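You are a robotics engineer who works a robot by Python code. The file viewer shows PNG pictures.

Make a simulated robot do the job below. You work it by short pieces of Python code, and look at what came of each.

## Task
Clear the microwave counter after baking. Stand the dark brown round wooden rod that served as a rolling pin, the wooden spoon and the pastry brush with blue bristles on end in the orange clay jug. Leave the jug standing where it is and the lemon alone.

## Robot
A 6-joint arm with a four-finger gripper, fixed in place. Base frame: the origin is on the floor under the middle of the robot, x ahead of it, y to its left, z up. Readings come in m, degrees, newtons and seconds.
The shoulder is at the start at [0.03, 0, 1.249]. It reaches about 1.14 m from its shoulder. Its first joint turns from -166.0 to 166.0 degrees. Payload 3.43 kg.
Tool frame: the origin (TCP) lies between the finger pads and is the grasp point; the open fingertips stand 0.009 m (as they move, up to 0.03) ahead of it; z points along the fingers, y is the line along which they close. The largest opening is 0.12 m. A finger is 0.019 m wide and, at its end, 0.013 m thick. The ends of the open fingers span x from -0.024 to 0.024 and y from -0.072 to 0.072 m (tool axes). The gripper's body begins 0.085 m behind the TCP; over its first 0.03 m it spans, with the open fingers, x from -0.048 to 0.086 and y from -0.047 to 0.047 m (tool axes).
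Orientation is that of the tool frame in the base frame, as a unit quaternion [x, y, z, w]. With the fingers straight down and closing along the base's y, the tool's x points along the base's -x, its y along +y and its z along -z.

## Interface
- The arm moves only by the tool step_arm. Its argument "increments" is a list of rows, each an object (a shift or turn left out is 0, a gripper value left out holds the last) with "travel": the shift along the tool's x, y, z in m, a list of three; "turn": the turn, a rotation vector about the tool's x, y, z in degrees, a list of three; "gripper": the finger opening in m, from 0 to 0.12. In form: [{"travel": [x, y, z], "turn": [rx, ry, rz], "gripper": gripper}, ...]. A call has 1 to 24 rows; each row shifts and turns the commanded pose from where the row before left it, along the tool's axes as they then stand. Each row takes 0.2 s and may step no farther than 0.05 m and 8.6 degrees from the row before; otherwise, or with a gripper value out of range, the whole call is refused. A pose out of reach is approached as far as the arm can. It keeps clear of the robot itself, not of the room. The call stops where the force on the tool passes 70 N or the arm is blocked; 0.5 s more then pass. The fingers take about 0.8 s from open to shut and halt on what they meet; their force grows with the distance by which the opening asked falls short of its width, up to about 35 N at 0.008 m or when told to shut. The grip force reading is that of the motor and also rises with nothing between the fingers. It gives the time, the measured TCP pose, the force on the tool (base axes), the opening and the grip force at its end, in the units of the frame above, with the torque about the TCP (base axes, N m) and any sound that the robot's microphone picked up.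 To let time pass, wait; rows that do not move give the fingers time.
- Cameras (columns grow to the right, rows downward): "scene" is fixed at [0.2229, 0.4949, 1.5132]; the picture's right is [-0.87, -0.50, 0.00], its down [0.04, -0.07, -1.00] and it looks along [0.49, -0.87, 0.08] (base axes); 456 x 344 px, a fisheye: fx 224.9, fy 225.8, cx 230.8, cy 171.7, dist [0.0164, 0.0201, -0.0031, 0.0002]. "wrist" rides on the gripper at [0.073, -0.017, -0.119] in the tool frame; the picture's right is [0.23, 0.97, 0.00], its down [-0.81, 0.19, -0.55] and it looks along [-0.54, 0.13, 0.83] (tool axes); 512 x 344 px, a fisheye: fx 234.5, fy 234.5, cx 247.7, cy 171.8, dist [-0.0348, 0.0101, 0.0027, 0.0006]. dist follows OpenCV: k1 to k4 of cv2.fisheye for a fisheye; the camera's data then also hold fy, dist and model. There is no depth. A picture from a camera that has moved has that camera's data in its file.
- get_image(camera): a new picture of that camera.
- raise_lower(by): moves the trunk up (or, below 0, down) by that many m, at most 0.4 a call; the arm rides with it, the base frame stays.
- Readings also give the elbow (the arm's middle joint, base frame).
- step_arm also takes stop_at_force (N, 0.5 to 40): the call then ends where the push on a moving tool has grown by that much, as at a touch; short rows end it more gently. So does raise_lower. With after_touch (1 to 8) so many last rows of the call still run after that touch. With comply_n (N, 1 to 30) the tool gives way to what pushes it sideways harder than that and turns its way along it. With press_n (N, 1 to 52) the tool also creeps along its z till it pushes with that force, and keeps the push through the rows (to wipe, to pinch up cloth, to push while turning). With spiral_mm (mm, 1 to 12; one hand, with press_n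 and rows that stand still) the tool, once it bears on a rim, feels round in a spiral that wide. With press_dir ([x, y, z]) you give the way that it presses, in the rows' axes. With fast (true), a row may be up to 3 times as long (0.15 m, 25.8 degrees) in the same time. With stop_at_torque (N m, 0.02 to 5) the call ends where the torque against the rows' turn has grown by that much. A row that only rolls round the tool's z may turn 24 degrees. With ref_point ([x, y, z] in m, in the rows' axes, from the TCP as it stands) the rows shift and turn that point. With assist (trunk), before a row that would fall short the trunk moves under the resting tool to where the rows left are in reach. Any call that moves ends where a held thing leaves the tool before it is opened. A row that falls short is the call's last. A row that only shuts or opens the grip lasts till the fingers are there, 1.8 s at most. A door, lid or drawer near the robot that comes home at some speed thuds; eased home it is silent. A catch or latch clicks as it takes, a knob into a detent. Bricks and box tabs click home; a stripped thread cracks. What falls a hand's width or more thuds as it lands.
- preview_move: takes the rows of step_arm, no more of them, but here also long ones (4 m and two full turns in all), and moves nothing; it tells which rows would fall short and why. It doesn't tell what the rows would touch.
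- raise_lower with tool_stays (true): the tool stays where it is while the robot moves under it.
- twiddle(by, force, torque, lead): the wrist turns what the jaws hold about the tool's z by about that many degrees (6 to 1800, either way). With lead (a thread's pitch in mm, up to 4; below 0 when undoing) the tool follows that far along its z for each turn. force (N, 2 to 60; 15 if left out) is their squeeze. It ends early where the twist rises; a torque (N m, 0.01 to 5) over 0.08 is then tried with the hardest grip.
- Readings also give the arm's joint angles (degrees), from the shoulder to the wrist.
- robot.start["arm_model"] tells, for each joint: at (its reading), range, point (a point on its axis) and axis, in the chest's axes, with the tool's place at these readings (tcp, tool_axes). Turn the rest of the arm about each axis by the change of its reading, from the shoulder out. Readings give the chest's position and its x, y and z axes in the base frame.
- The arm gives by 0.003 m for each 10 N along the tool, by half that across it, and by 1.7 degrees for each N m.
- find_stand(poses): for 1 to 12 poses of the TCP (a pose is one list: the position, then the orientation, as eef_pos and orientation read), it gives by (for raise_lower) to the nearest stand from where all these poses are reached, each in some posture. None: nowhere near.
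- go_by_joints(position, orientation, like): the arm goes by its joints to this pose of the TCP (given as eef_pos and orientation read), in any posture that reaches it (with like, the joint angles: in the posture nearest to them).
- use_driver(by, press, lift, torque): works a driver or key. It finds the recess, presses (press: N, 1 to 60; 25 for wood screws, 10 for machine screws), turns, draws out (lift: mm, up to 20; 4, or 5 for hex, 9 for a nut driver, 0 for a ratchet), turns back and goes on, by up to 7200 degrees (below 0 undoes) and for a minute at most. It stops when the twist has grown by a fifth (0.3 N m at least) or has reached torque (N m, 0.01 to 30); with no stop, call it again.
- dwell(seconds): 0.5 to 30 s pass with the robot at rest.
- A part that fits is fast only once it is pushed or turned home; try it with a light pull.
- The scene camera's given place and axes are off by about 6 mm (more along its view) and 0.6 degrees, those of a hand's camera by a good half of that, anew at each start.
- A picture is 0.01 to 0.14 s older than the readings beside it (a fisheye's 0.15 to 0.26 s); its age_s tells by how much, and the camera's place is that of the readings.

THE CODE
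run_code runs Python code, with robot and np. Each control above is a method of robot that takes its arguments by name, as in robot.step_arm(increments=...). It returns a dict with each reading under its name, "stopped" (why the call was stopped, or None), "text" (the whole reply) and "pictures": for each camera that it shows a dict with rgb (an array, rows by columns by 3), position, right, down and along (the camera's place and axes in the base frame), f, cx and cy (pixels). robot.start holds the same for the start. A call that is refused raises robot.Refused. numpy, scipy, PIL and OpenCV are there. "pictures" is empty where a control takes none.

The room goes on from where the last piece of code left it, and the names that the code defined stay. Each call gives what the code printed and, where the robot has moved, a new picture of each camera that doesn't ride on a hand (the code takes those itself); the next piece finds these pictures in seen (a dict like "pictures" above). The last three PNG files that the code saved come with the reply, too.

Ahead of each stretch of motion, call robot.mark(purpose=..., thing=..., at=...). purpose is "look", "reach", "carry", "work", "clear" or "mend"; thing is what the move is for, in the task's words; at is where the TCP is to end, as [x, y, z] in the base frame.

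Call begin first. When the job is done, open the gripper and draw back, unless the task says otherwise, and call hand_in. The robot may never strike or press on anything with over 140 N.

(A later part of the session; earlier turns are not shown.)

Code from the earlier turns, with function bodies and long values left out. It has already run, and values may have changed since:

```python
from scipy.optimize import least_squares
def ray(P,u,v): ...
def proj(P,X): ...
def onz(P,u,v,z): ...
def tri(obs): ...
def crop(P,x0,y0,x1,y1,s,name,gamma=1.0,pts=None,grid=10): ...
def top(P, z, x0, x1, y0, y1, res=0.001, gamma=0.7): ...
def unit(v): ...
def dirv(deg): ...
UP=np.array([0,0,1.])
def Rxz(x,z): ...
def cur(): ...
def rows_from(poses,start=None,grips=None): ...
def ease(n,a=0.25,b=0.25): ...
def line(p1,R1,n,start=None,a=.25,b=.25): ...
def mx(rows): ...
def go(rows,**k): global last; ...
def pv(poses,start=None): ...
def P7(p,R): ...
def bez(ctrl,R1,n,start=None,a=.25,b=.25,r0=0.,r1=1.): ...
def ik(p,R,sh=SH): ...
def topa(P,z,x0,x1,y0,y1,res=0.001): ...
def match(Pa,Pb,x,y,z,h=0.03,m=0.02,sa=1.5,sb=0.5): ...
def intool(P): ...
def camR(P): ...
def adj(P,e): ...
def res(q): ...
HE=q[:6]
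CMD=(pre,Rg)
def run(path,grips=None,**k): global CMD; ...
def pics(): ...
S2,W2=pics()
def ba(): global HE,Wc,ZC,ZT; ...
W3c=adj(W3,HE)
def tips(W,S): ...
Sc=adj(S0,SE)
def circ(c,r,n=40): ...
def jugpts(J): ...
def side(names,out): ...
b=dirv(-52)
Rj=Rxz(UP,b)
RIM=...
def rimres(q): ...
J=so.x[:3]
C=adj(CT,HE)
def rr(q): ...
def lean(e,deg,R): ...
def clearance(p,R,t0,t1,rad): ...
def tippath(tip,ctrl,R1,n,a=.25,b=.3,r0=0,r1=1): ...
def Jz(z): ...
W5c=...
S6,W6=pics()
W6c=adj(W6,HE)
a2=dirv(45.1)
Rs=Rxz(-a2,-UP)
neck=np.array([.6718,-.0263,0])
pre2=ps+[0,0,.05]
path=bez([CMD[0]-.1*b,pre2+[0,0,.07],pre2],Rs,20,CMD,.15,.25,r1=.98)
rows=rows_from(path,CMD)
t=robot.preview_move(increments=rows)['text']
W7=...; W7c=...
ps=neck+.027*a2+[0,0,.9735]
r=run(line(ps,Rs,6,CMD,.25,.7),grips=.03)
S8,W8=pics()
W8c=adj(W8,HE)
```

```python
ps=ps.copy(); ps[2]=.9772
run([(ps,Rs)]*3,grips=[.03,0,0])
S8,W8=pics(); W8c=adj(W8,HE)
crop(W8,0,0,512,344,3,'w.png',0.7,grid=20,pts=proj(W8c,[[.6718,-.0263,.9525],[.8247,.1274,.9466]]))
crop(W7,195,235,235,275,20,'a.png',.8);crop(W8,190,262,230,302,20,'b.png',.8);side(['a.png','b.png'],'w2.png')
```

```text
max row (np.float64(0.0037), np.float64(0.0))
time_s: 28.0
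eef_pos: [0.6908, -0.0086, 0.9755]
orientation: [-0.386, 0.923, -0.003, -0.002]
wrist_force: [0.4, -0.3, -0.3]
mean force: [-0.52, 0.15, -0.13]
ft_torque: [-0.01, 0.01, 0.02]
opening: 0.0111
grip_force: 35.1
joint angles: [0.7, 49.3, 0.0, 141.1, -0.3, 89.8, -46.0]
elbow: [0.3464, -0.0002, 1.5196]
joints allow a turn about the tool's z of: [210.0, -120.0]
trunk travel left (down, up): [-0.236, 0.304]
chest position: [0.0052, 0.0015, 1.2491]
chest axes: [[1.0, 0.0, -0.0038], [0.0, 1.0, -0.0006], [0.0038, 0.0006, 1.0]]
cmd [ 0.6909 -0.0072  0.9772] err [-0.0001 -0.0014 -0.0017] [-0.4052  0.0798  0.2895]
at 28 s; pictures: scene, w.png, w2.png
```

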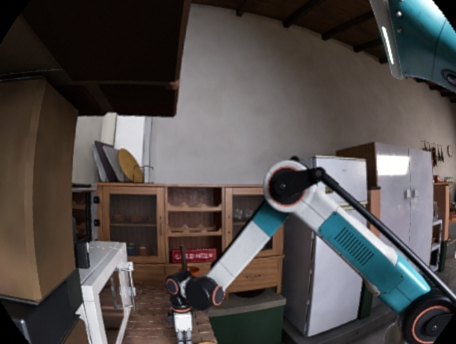

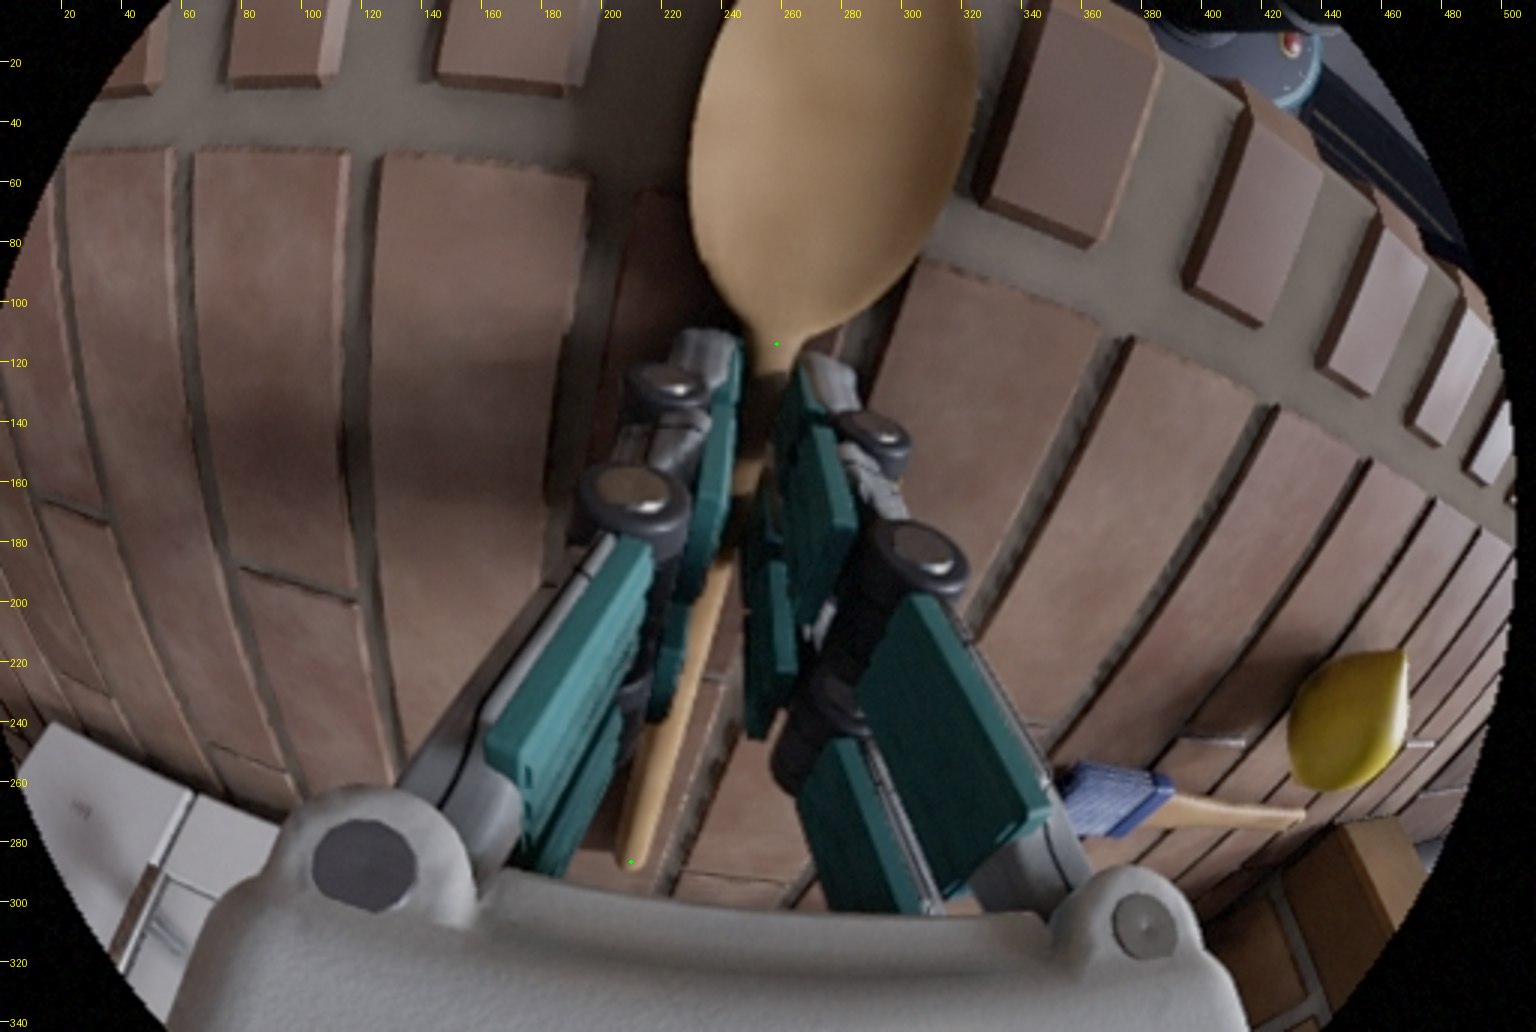

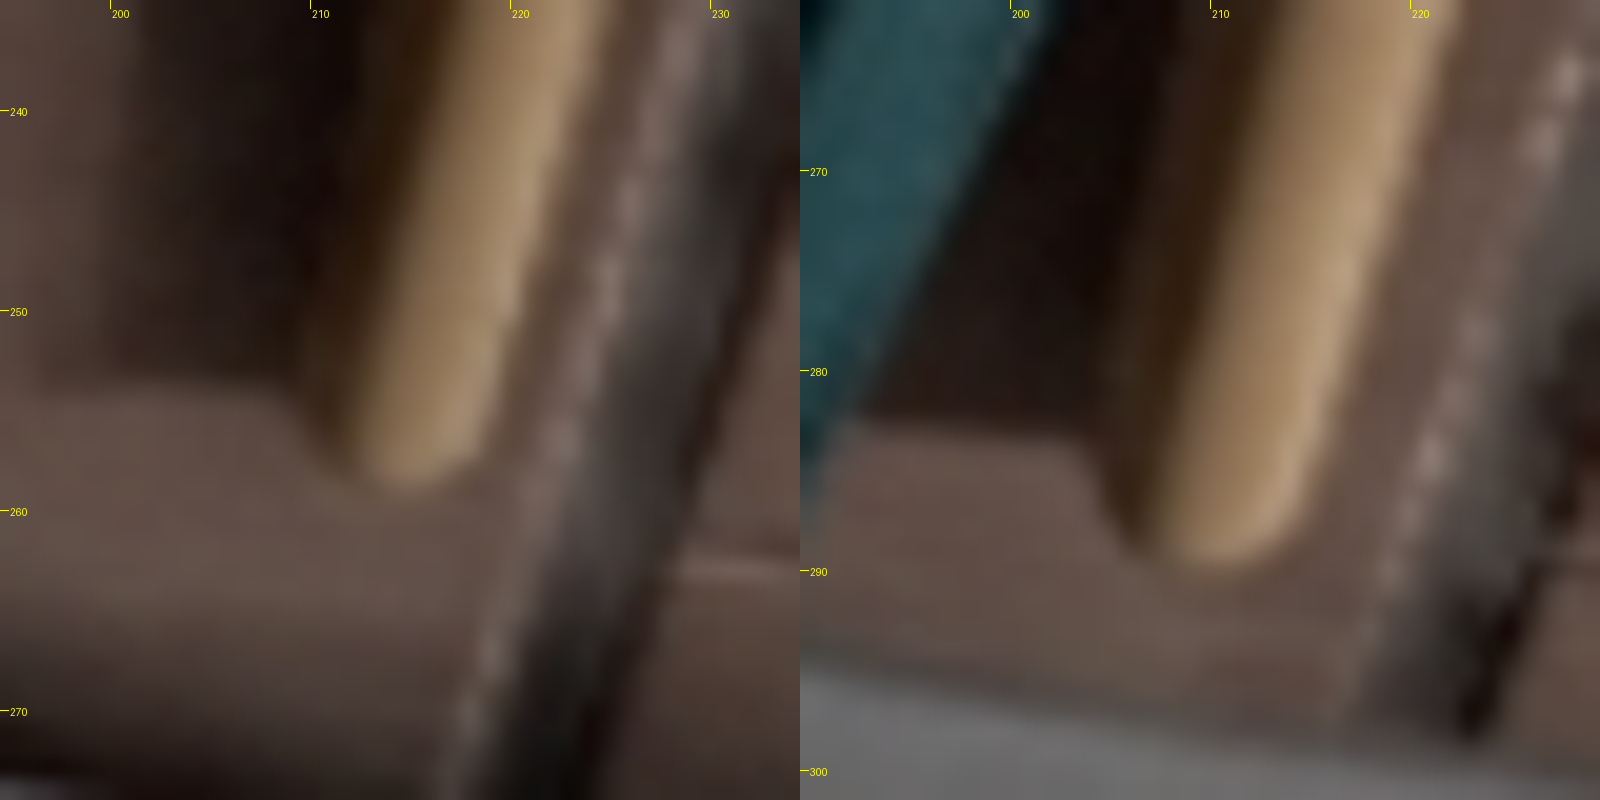

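```python
X,rs=tri([(Wc[0],291,201),(W7c,214,255.5),(W8c,209.5,285.5)]); p,R=cur(); print(X,rs,R.inv().apply(X-p))
RIM+=[(W6c,[(207,145),(214,141.5),(222,140),(252,141),(265,145),(280,154),(289,161),(260,211.5),(275,212.5),(204,176)]),(W5c,[(186,262),(196,276),(210,289),(225,298)])]
so=least_squares(rimres,[*J,.054],diff_step=1e-3); print(so.x,np.round(so.fun,1)); J=so.x[:3]
def fitcyl(P,edges,rad,x0):
    def rr(q):
        o=np.array([q[0],q[1],1.112]); d=unit([q[2],q[3],1])
        return [1000*(abs((o-P['position'])@unit(np.cross(ray(P,u,v),d)))-rad) for u,v in edges]+list((o+d/d[2]*(.946-1.112)-[.9414,-.3361,0])[:2]*100)
    so=least_squares(rr,x0); print(so.x,so.fun); return so.x
rq=fitcyl(W6c,[(248.3,33),(234,98),(226.7,126),(223.7,139),(277.5,40),(265,78),(252.8,126),(249,140),(241.5,168)],.013,[.96,-.335,.1,0])
l=np.cross(UP,b)
def rodat(z): return np.array([rq[0]+rq[2]*(z-1.112),rq[1]+rq[3]*(z-1.112),z])
for z in(.946,1.085,1.14,1.236): print(z,(rodat(z)-J)@b,(rodat(z)-J)@l)
tip=np.array([-.190,0,.027])
hov=Jz(J[2]+.04)-.045*b-.022*l-Rj.apply(tip)
path=bez([ps+[0,0,.24],hov-.14*b,hov],Rj,22,CMD,.15,.25,r0=.08,r1=.97)
for p,R in path[::2]: print(p,p+R.apply(tip),ik(p,R)[0])
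rows=rows_from(path,CMD); print(mx(rows),robot.preview_move(increments=rows)['text'])
```

```text
[0.8235 0.1254 0.946 ] [array([ 0., -0.]), array([-0.2, -0. ]), array([0.1, 0.1])] [-0.1887 -0.0003  0.0283]
[ 0.9329 -0.3357  1.1157  0.0538] [ 0.6  0.7  0.5 -0.3 -0.2  0.1  0.1 -0.  -0.5  1.  -0.   0.3  0.  -0.8
 -0.9  0.4  0.9  1.2 -0.2 -0.6 -0.1  0.1 -0.4 -0.7 -1.4 -0.1  0.6  0.4
  0.9 -0.8 -0.1 -1.8  1.5  0.8  0.1 -0.8]
[ 0.9667 -0.3457  0.1419 -0.0469] [ 0.6832 -0.9981 -0.0942  0.0787  0.8416 -0.8988 -0.0733 -0.0968 -0.1067
  0.1697 -0.1839]
0.946 0.00803544828413445 0.006715574372902139
1.085 0.025322590757108968 0.018245787514339865
1.14 0.032162826987422545 0.02280810206670725
1.236 0.04410214840760639 0.030771414739930496
[ 0.6909 -0.0072  0.9857] [0.825  0.1273 0.9587] [  0.5  49.  140.   -0.   90.  -45.6]
[ 0.6924 -0.0101  1.0299] [0.8238 0.1262 0.9987] [  0.1  44.6 135.3  -1.7  90.1 -46.4]
[ 0.6983 -0.0208  1.0886] [0.81   0.1225 1.0269] [ -3.2  40.4 129.  -13.5  90.5 -51. ]
[ 0.7088 -0.0397  1.1444] [0.8001 0.1017 1.0521] [ -5.5  37.7 124.  -25.2  90.2 -56.6]
[ 0.724  -0.0663  1.1959] [0.7953 0.0642 1.0745] [ -6.7  36.  120.6 -36.7  88.5 -63.3]
[ 0.7435 -0.0997  1.2416] [0.7966 0.0115 1.0945] [ -6.6  35.1 119.1 -47.9  84.7 -70.6]
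[ 0.767  -0.1388  1.2804] [ 0.8047 -0.0538  1.1125] [ -5.1  34.7 119.1 -58.5  78.4 -77.7]
[ 0.7942 -0.1822  1.3114] [ 0.8203 -0.1291  1.1289] [ -2.3  35.3 120.5 -68.6  69.6 -84. ]
[ 0.8249 -0.2287  1.3335] [ 0.8438 -0.2109  1.1434] [  1.8  37.  122.6 -78.4  58.4 -88.5]
[ 0.8521 -0.2673  1.3436] [ 0.8688 -0.2793  1.1528] [  5.9  39.7 124.4 -87.   48.1 -90.1]
[ 0.8681 -0.2885  1.3456] [ 0.8847 -0.3098  1.1556] [  7.9  41.7 124.  -90.   44.1 -90. ]
(np.float64(0.03), np.float64(7.07)) every row is in reach
at 28 s; pictures: scene
```

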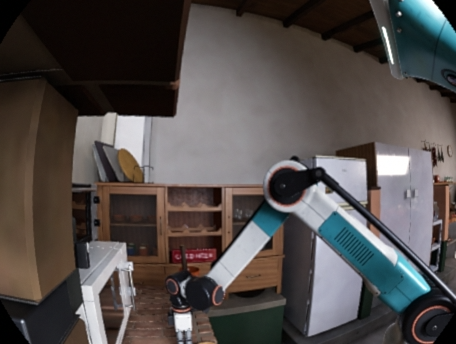

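```python
robot.mark(purpose='carry',thing='wooden spoon',at=[float(v) for v in Jz(1.142)-.002*b-.027*l])
run(path)
S9,W9=pics(); W9c=adj(W9,HE); p,R=cur()
pts=np.vstack([circ(J,.054),p+R.apply(tip),rodat(1.236)])
crop(W9,0,0,512,344,3,'w.png',0.6,grid=20,pts=proj(W9c,pts))
crop(S9,140,170,260,320,7,'s2.png',.7,proj(Sc,pts))
```

```text
max row (np.float64(0.03), np.float64(7.07))
time_s: 30.0
eef_pos: [0.7126, -0.0472, 1.1565]
orientation: [-0.517, 0.82, -0.22, -0.11]
wrist_force: [-0.1, 0.5, -0.3]
ft_torque: [-0.02, -0.01, 0.0]
opening: 0.0002
grip_force: 29.4
joint angles: [-5.8, 36.5, 0.0, 123.0, -28.4, 89.7, -58.6]
elbow: [0.2763, 0.0248, 1.5823]
joints allow a turn about the tool's z of: [230.0, -110.0]
trunk travel left (down, up): [-0.236, 0.304]
chest position: [0.0051, 0.0018, 1.2491]
chest axes: [[1.0, 0.0, -0.0037], [0.0, 1.0, -0.0008], [0.0037, 0.0008, 1.0]]
stopped in row 8: the held thing left the tool; the commanded pose is now the measured one
cmd [ 0.7126 -0.0472  1.1565] err [0. 0. 0.] [0. 0. 0.]
at 30 s; pictures: scene, w.png, s2.png
```

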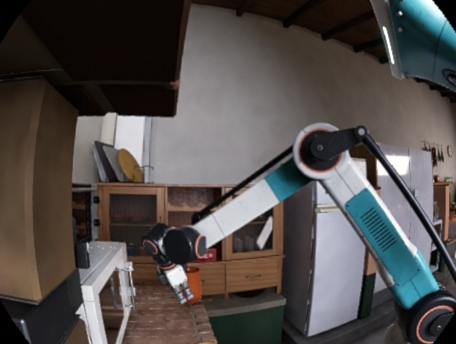

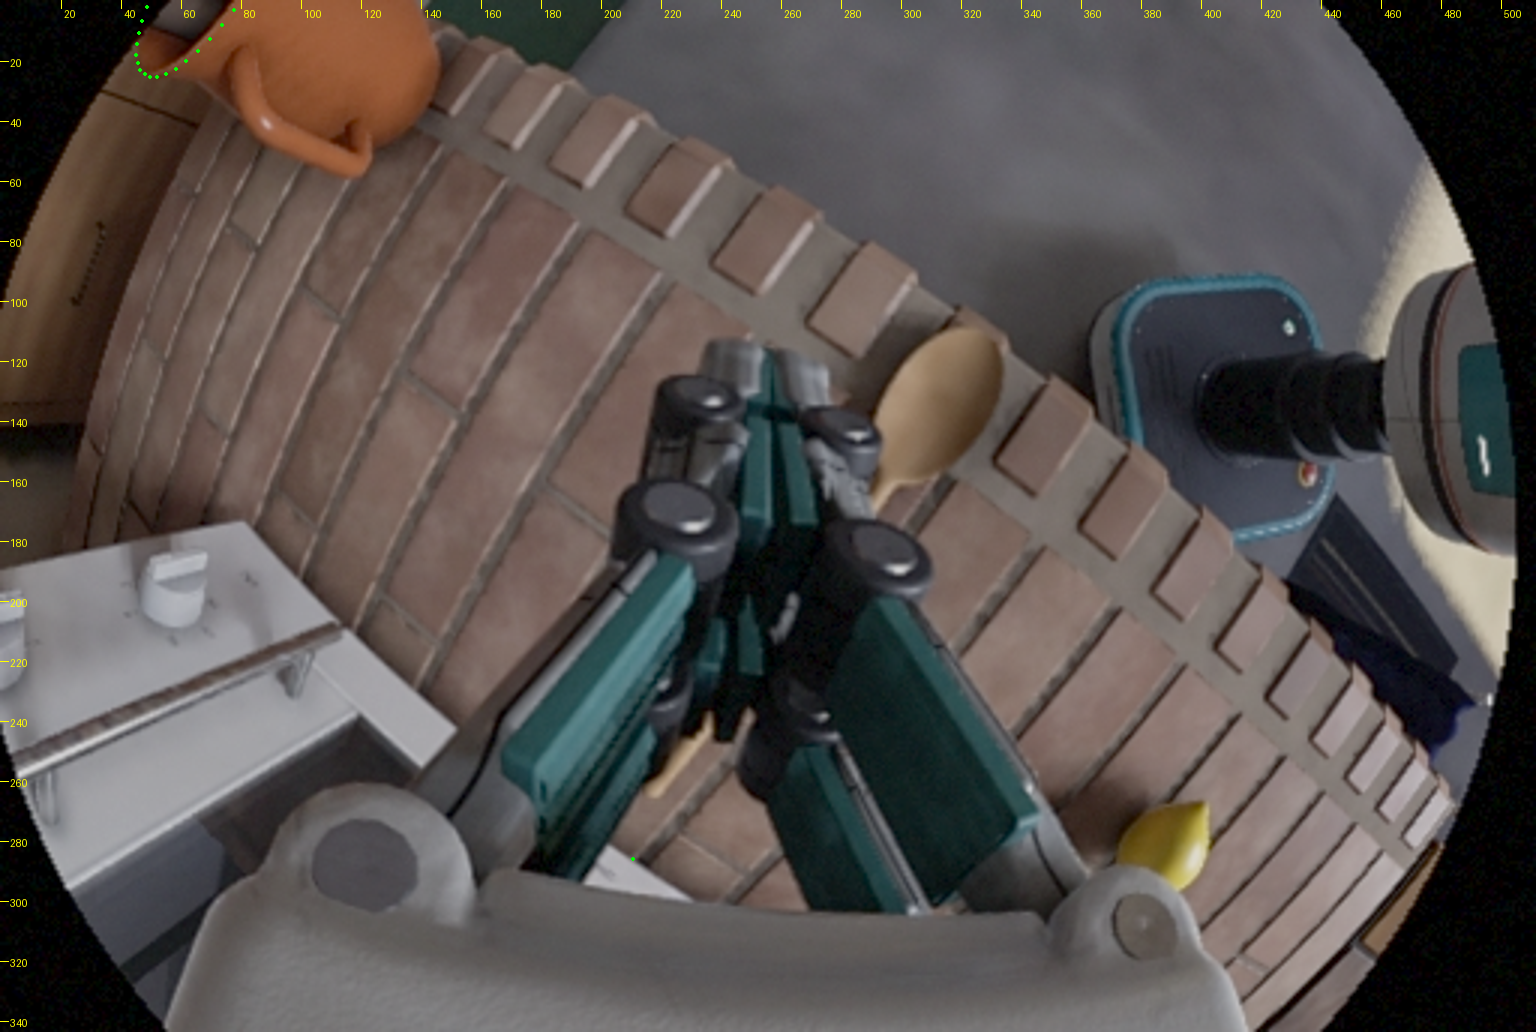

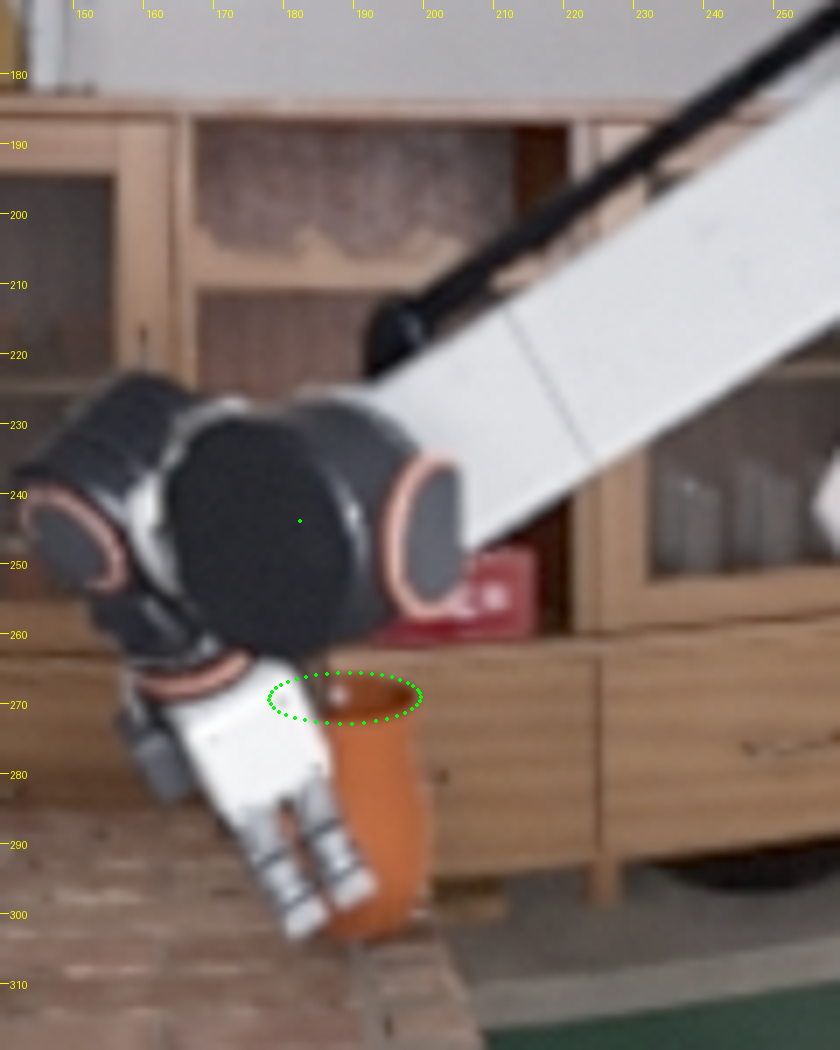

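```python
top(W9c,.953,0.57,0.87,-0.12,0.18,.0004).save('a.png');top(W7c,.953,0.57,0.87,-0.12,0.18,.0004).save('b.png');side(['a.png','b.png'],'w.png')
def padpts(op,z): return [[x,s*op/2,z] for x in(.0236,.0054,-.0054,-.0236) for s in(-1,1)]
for n,W in zip('abc',[W2,W6,W7]): crop(W,255,110,320,215,8,n+'.png',.5,proj(C,padpts(W['op'],.03)+padpts(W['op'],.025)))
side(['a.png','b.png','c.png'],'w2.png')
for n,W in zip('ab',[W8,W9]): crop(W,205,100,300,215,8,n+'.png',.45,proj(C,padpts(W['op'],.03)+padpts(W['op'],.025)))
side(['a.png','b.png'],'s2.png')
```

```text
at 30 s; pictures: w.png, w2.png, s2.png
```

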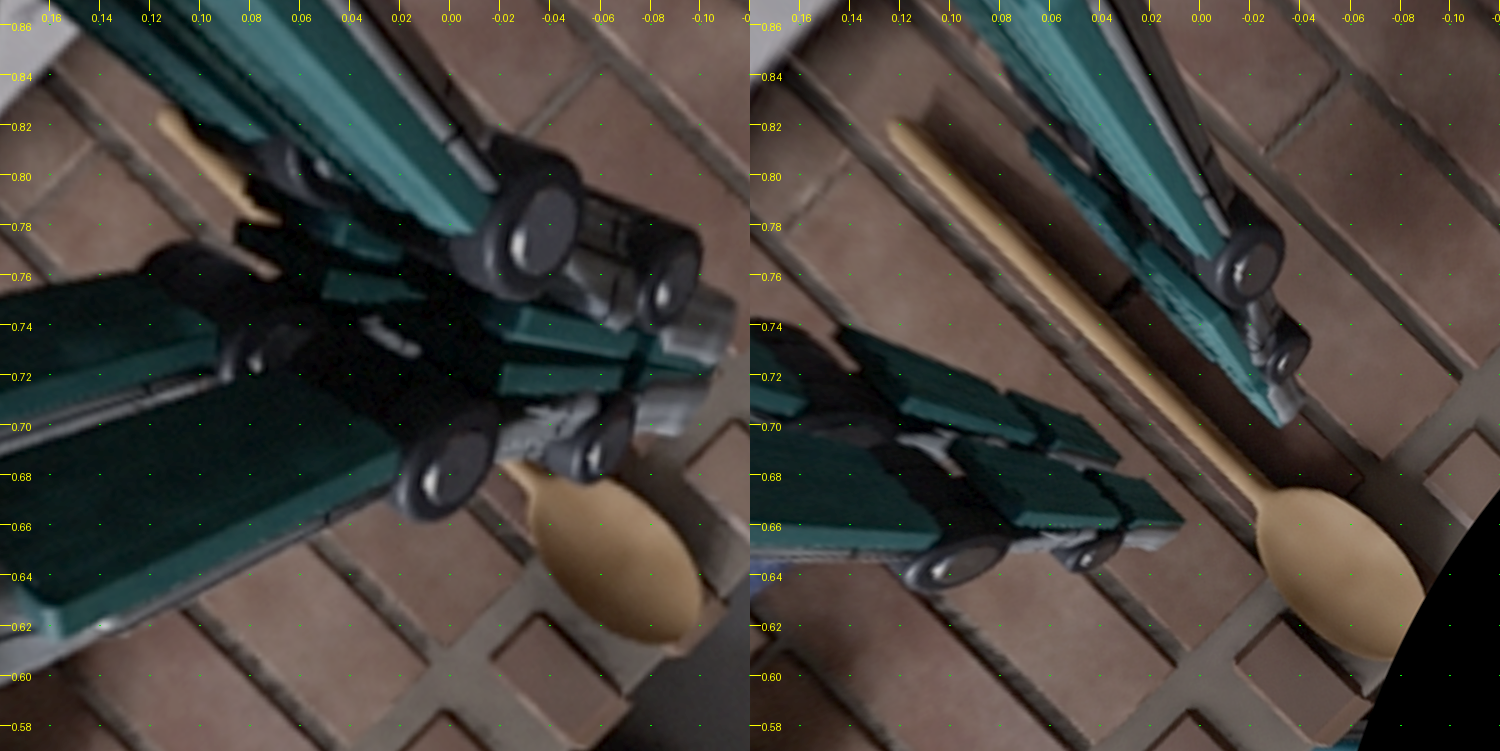

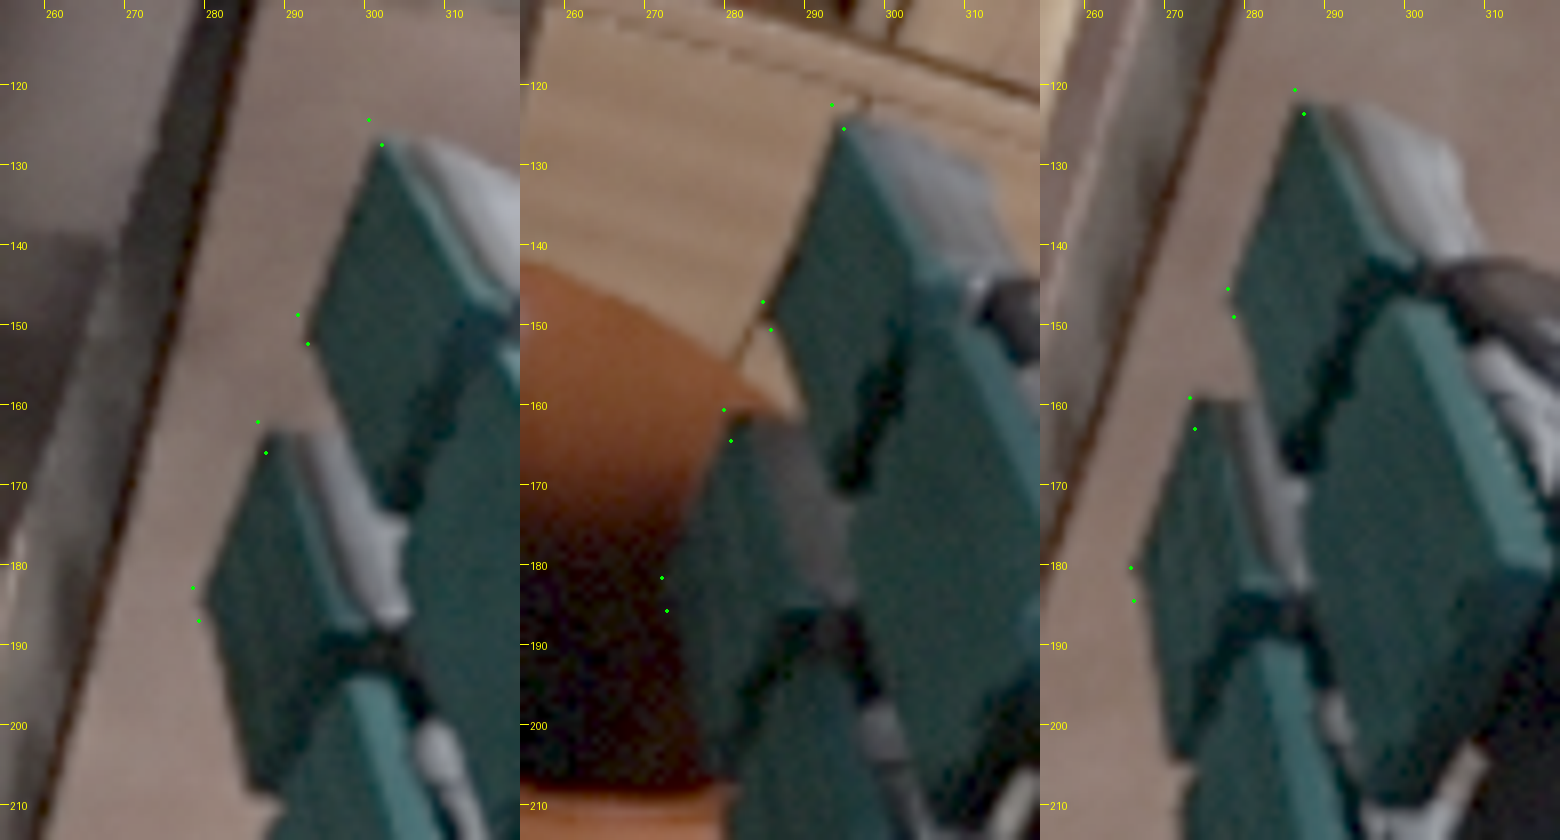

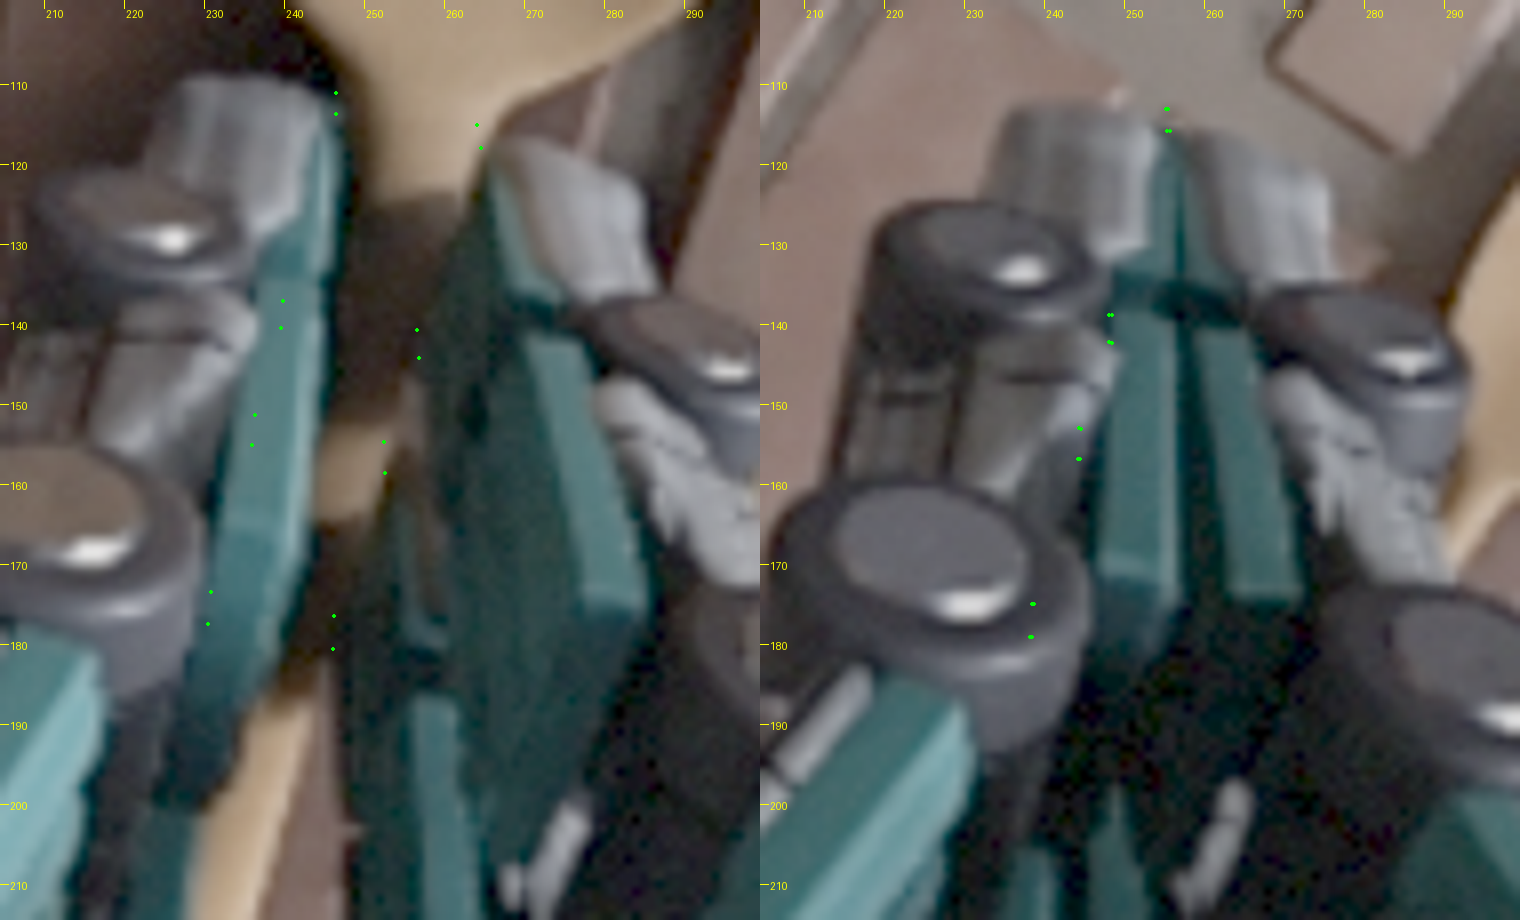

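```python
a2=dirv(45.8); Rs=Rxz(-a2,-UP); ps=np.array([.6465,-.0665,.977])
robot.mark(purpose='mend',thing='wooden spoon',at=[float(v) for v in ps])
path=bez([ps+[0,0,.11],ps+[0,0,.035]],Rs,9,CMD,.25,.4,r1=.95)
t=robot.preview_move(increments=rows_from(path,CMD))['text'];print(t)
if t.startswith('every'):
    run(path,grips=.075)
    S10,W10=pics(); W10c=adj(W10,HE)
    crop(W10,0,0,512,344,3,'w.png',0.7,grid=20)
    top(W10c,.955,0.57,0.87,-0.12,0.18,.0003).save('w2.png')
```

```text
every row is in reach
max row (np.float64(0.0255), np.float64(5.54))
time_s: 32.3
eef_pos: [0.6463, -0.0663, 1.0127]
orientation: [-0.389, 0.921, -0.001, 0.001]
wrist_force: [0.6, 0.1, -0.1]
ft_torque: [-0.01, 0.0, 0.01]
opening: 0.0749
grip_force: 0.1
joint angles: [6.2, 41.7, 0.0, 141.5, 0.1, 89.7, -51.9]
elbow: [0.3041, -0.0289, 1.5607]
joints allow a turn about the tool's z of: [220.0, -120.0]
trunk travel left (down, up): [-0.236, 0.304]
chest position: [0.0047, 0.0011, 1.2491]
chest axes: [[1.0, 0.0, -0.0034], [0.0, 1.0, -0.0003], [0.0034, 0.0003, 1.0]]
cmd [ 0.6465 -0.0665  1.012 ] err [-0.0002  0.0002  0.0007] [-0.061  -0.1502 -0.0048]
at 32 s; pictures: scene, w.png, w2.png
```

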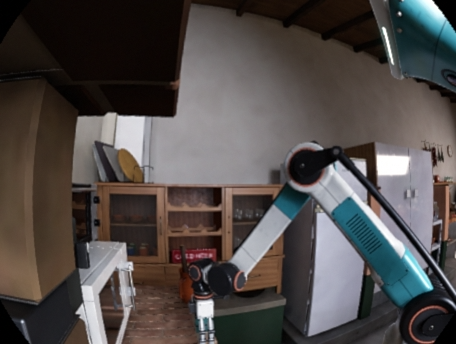

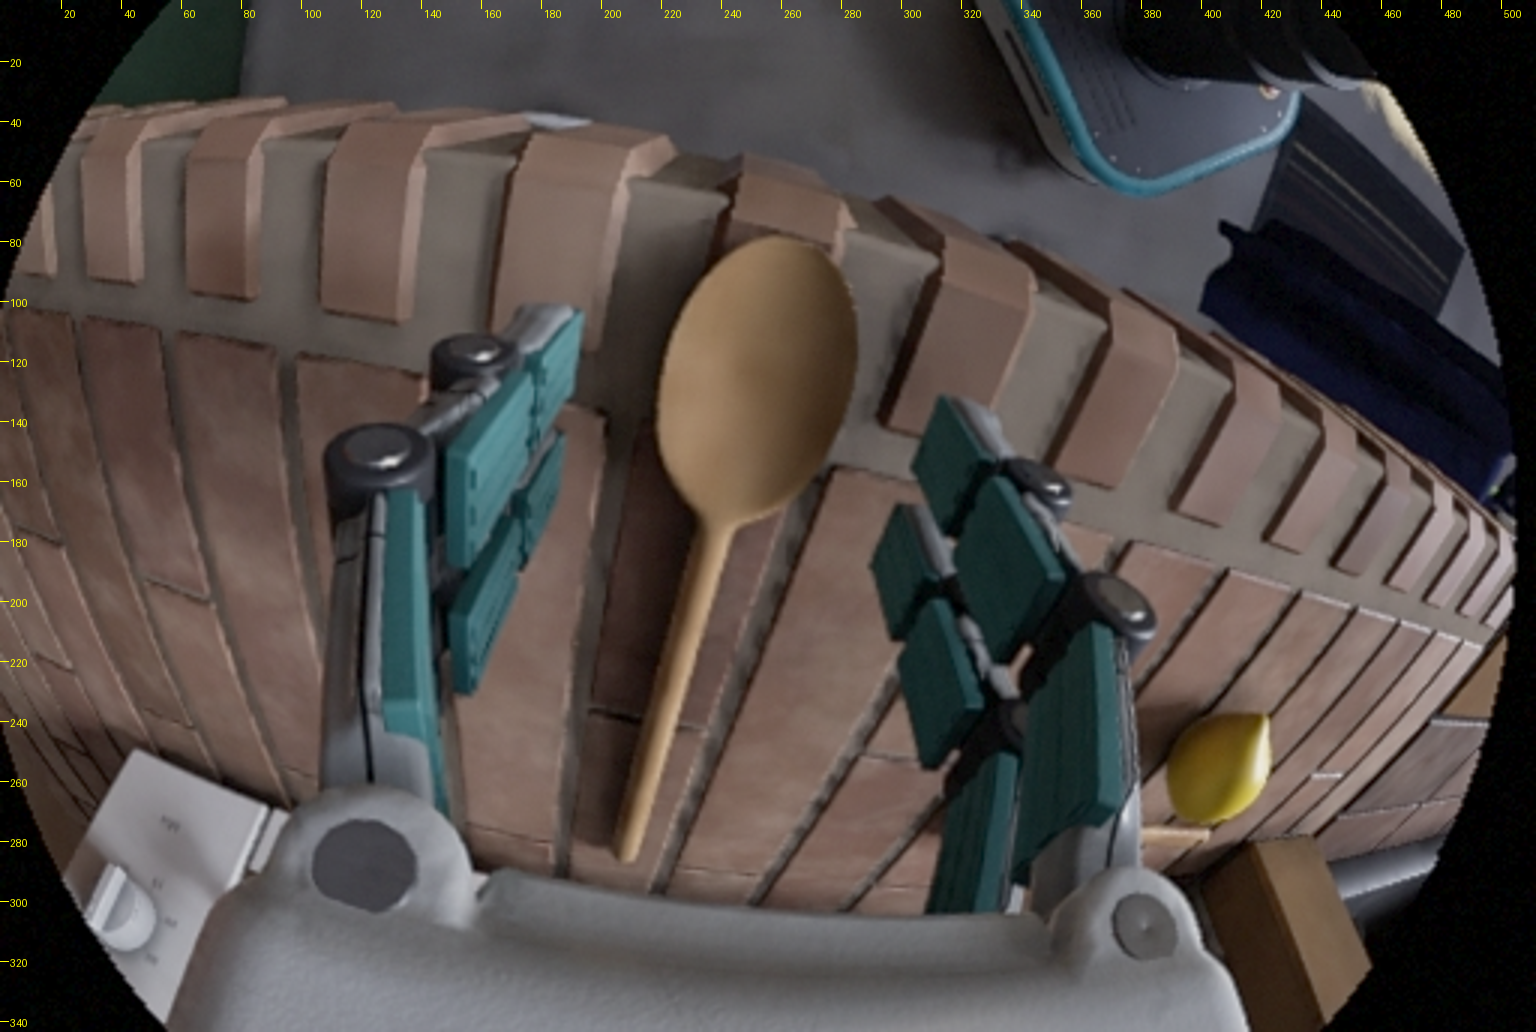

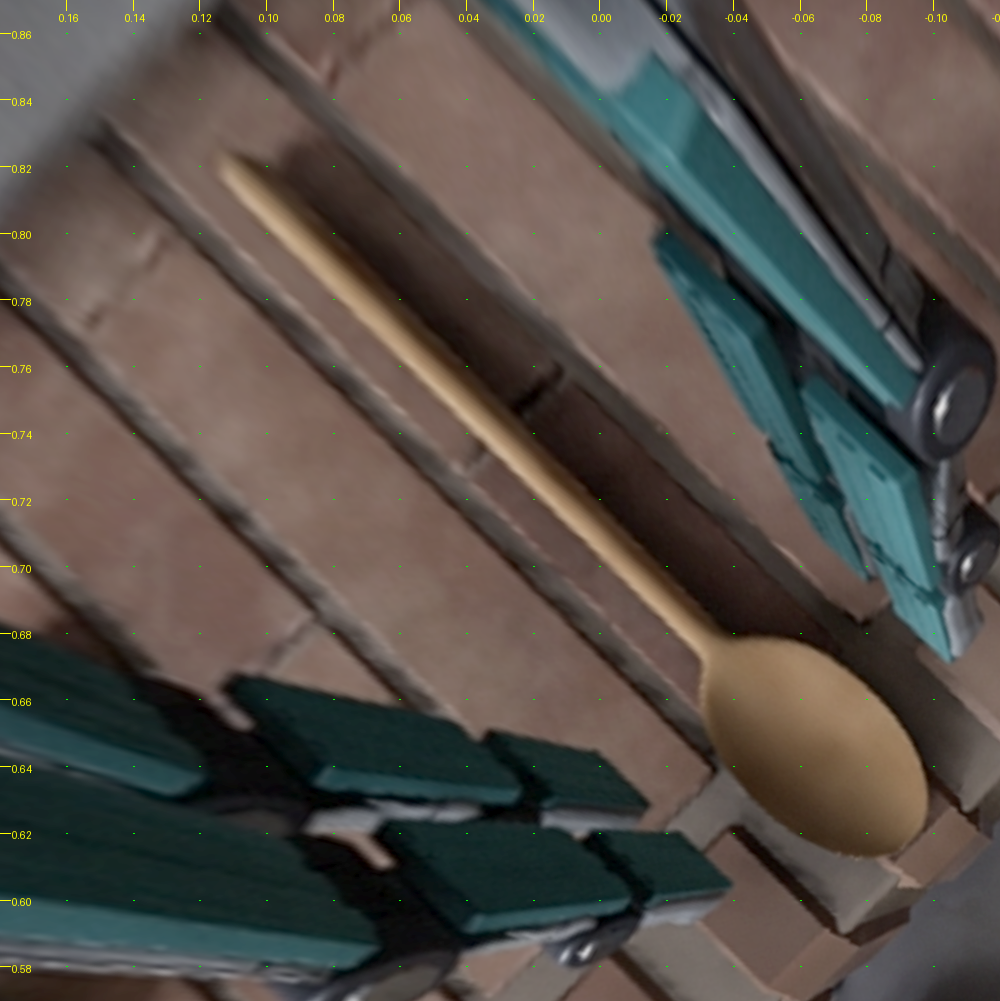

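```python
a2=dirv(45.4); Rs=Rxz(-a2,-UP); ps=np.array([.6468,-.0641,.9765])
r=run(line(ps,Rs,5,CMD,.25,.7)+[(ps,Rs)]*3,grips=[.075,.075,.07,.07,.066,.047,.047,.047])
S11,W11=pics(); W11c=adj(W11,HE)
crop(W11,120,50,400,320,4,'w.png',0.7,grid=20)
```

```text
max row (np.float64(0.0125), np.float64(0.14))
time_s: 34.3
eef_pos: [0.6474, -0.0647, 0.9787]
orientation: [-0.385, 0.923, -0.001, -0.001]
wrist_force: [-0.7, 0.1, 0.2]
mean force: [0.17, -0.27, -0.34]
ft_torque: [-0.02, 0.0, -0.01]
opening: 0.0477
grip_force: 1.9
joint angles: [6.0, 45.7, 0.0, 145.3, 0.0, 89.8, -51.3]
elbow: [0.3259, -0.0307, 1.5417]
joints allow a turn about the tool's z of: [220.0, -120.0]
trunk travel left (down, up): [-0.236, 0.304]
chest position: [0.0049, 0.0011, 1.2491]
chest axes: [[1.0, 0.0, -0.0035], [0.0, 1.0, -0.0003], [0.0035, 0.0003, 1.0]]
cmd [ 0.6468 -0.0641  0.9765] err [ 0.0006 -0.0006  0.0022] [-0.1499  0.0615 -0.1162]
at 34 s; pictures: scene, w.png
```

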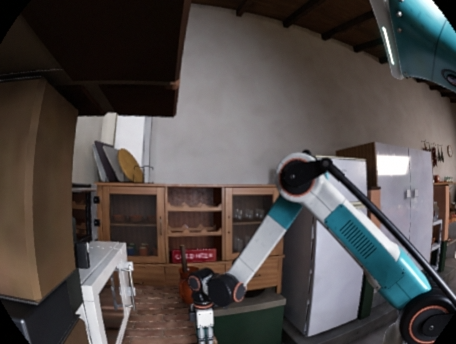

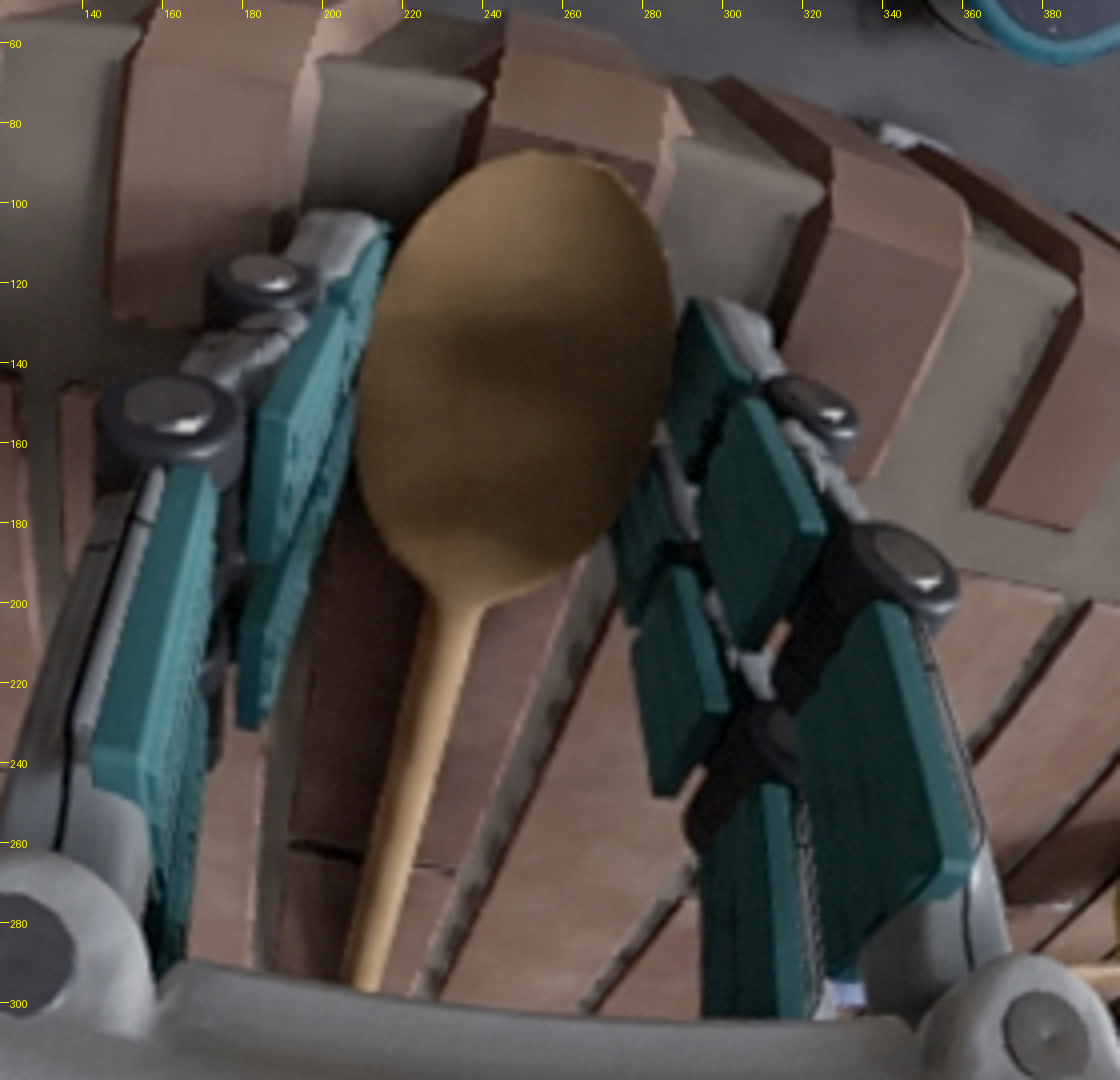

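```python
r=run([CMD]*2,grips=.041)
S11,W11=pics(); W11c=adj(W11,HE)
if r['grip_force']>12 and r['opening']>.044:
    robot.mark(purpose='carry',thing='wooden spoon',at=[float(v) for v in Jz(1.205)-.04*l])
    run(line(ps+[0,0,.035],Rs,4,CMD,.5,.3))
S12,W12=pics(); W12c=adj(W12,HE)
crop(W11,150,60,360,320,4,'a.png',0.7,grid=20);crop(W12,150,60,360,320,4,'b.png',0.7,grid=20);side(['a.png','b.png'],'w.png')
```

```text
max row (np.float64(0.0), np.float64(0.0))
time_s: 35.3
eef_pos: [0.6474, -0.0646, 0.979]
orientation: [-0.385, 0.923, -0.001, 0.002]
wrist_force: [1.2, -0.4, 0.0]
mean force: [-0.02, -0.11, 0.15]
ft_torque: [0.01, -0.02, -0.02]
opening: 0.0477
grip_force: 20.8
joint angles: [6.1, 45.6, 0.0, 145.3, 0.2, 89.6, -51.4]
elbow: [0.3256, -0.0328, 1.5412]
joints allow a turn about the tool's z of: [220.0, -120.0]
trunk travel left (down, up): [-0.236, 0.304]
chest position: [0.0049, 0.0011, 1.2491]
chest axes: [[1.0, 0.0, -0.0035], [0.0, 1.0, -0.0003], [0.0035, 0.0003, 1.0]]
cmd [ 0.6468 -0.0641  0.9765] err [ 0.0006 -0.0005  0.0025] [-0.0173 -0.2556 -0.1162]
max row (np.float64(0.0137), np.float64(0.0))
time_s: 36.5
eef_pos: [0.6475, -0.0646, 1.0118]
orientation: [-0.385, 0.923, -0.001, 0.001]
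wrist_force: [0.1, 0.4, -0.5]
ft_torque: [-0.04, 0.03, 0.0]
opening: 0.0477
grip_force: 21.3
joint angles: [6.0, 41.7, 0.0, 141.6, 0.1, 89.7, -51.3]
elbow: [0.3055, -0.0272, 1.5589]
joints allow a turn about the tool's z of: [220.0, -120.0]
trunk travel left (down, up): [-0.236, 0.304]
chest position: [0.0048, 0.0011, 1.2491]
chest axes: [[1.0, 0.0, -0.0035], [0.0, 1.0, -0.0002], [0.0035, 0.0002, 1.0]]
cmd [ 0.6468 -0.0641  1.0115] err [ 0.0007 -0.0005  0.0003] [-0.0615 -0.1499 -0.1162]
at 36 s; pictures: scene, w.png
```

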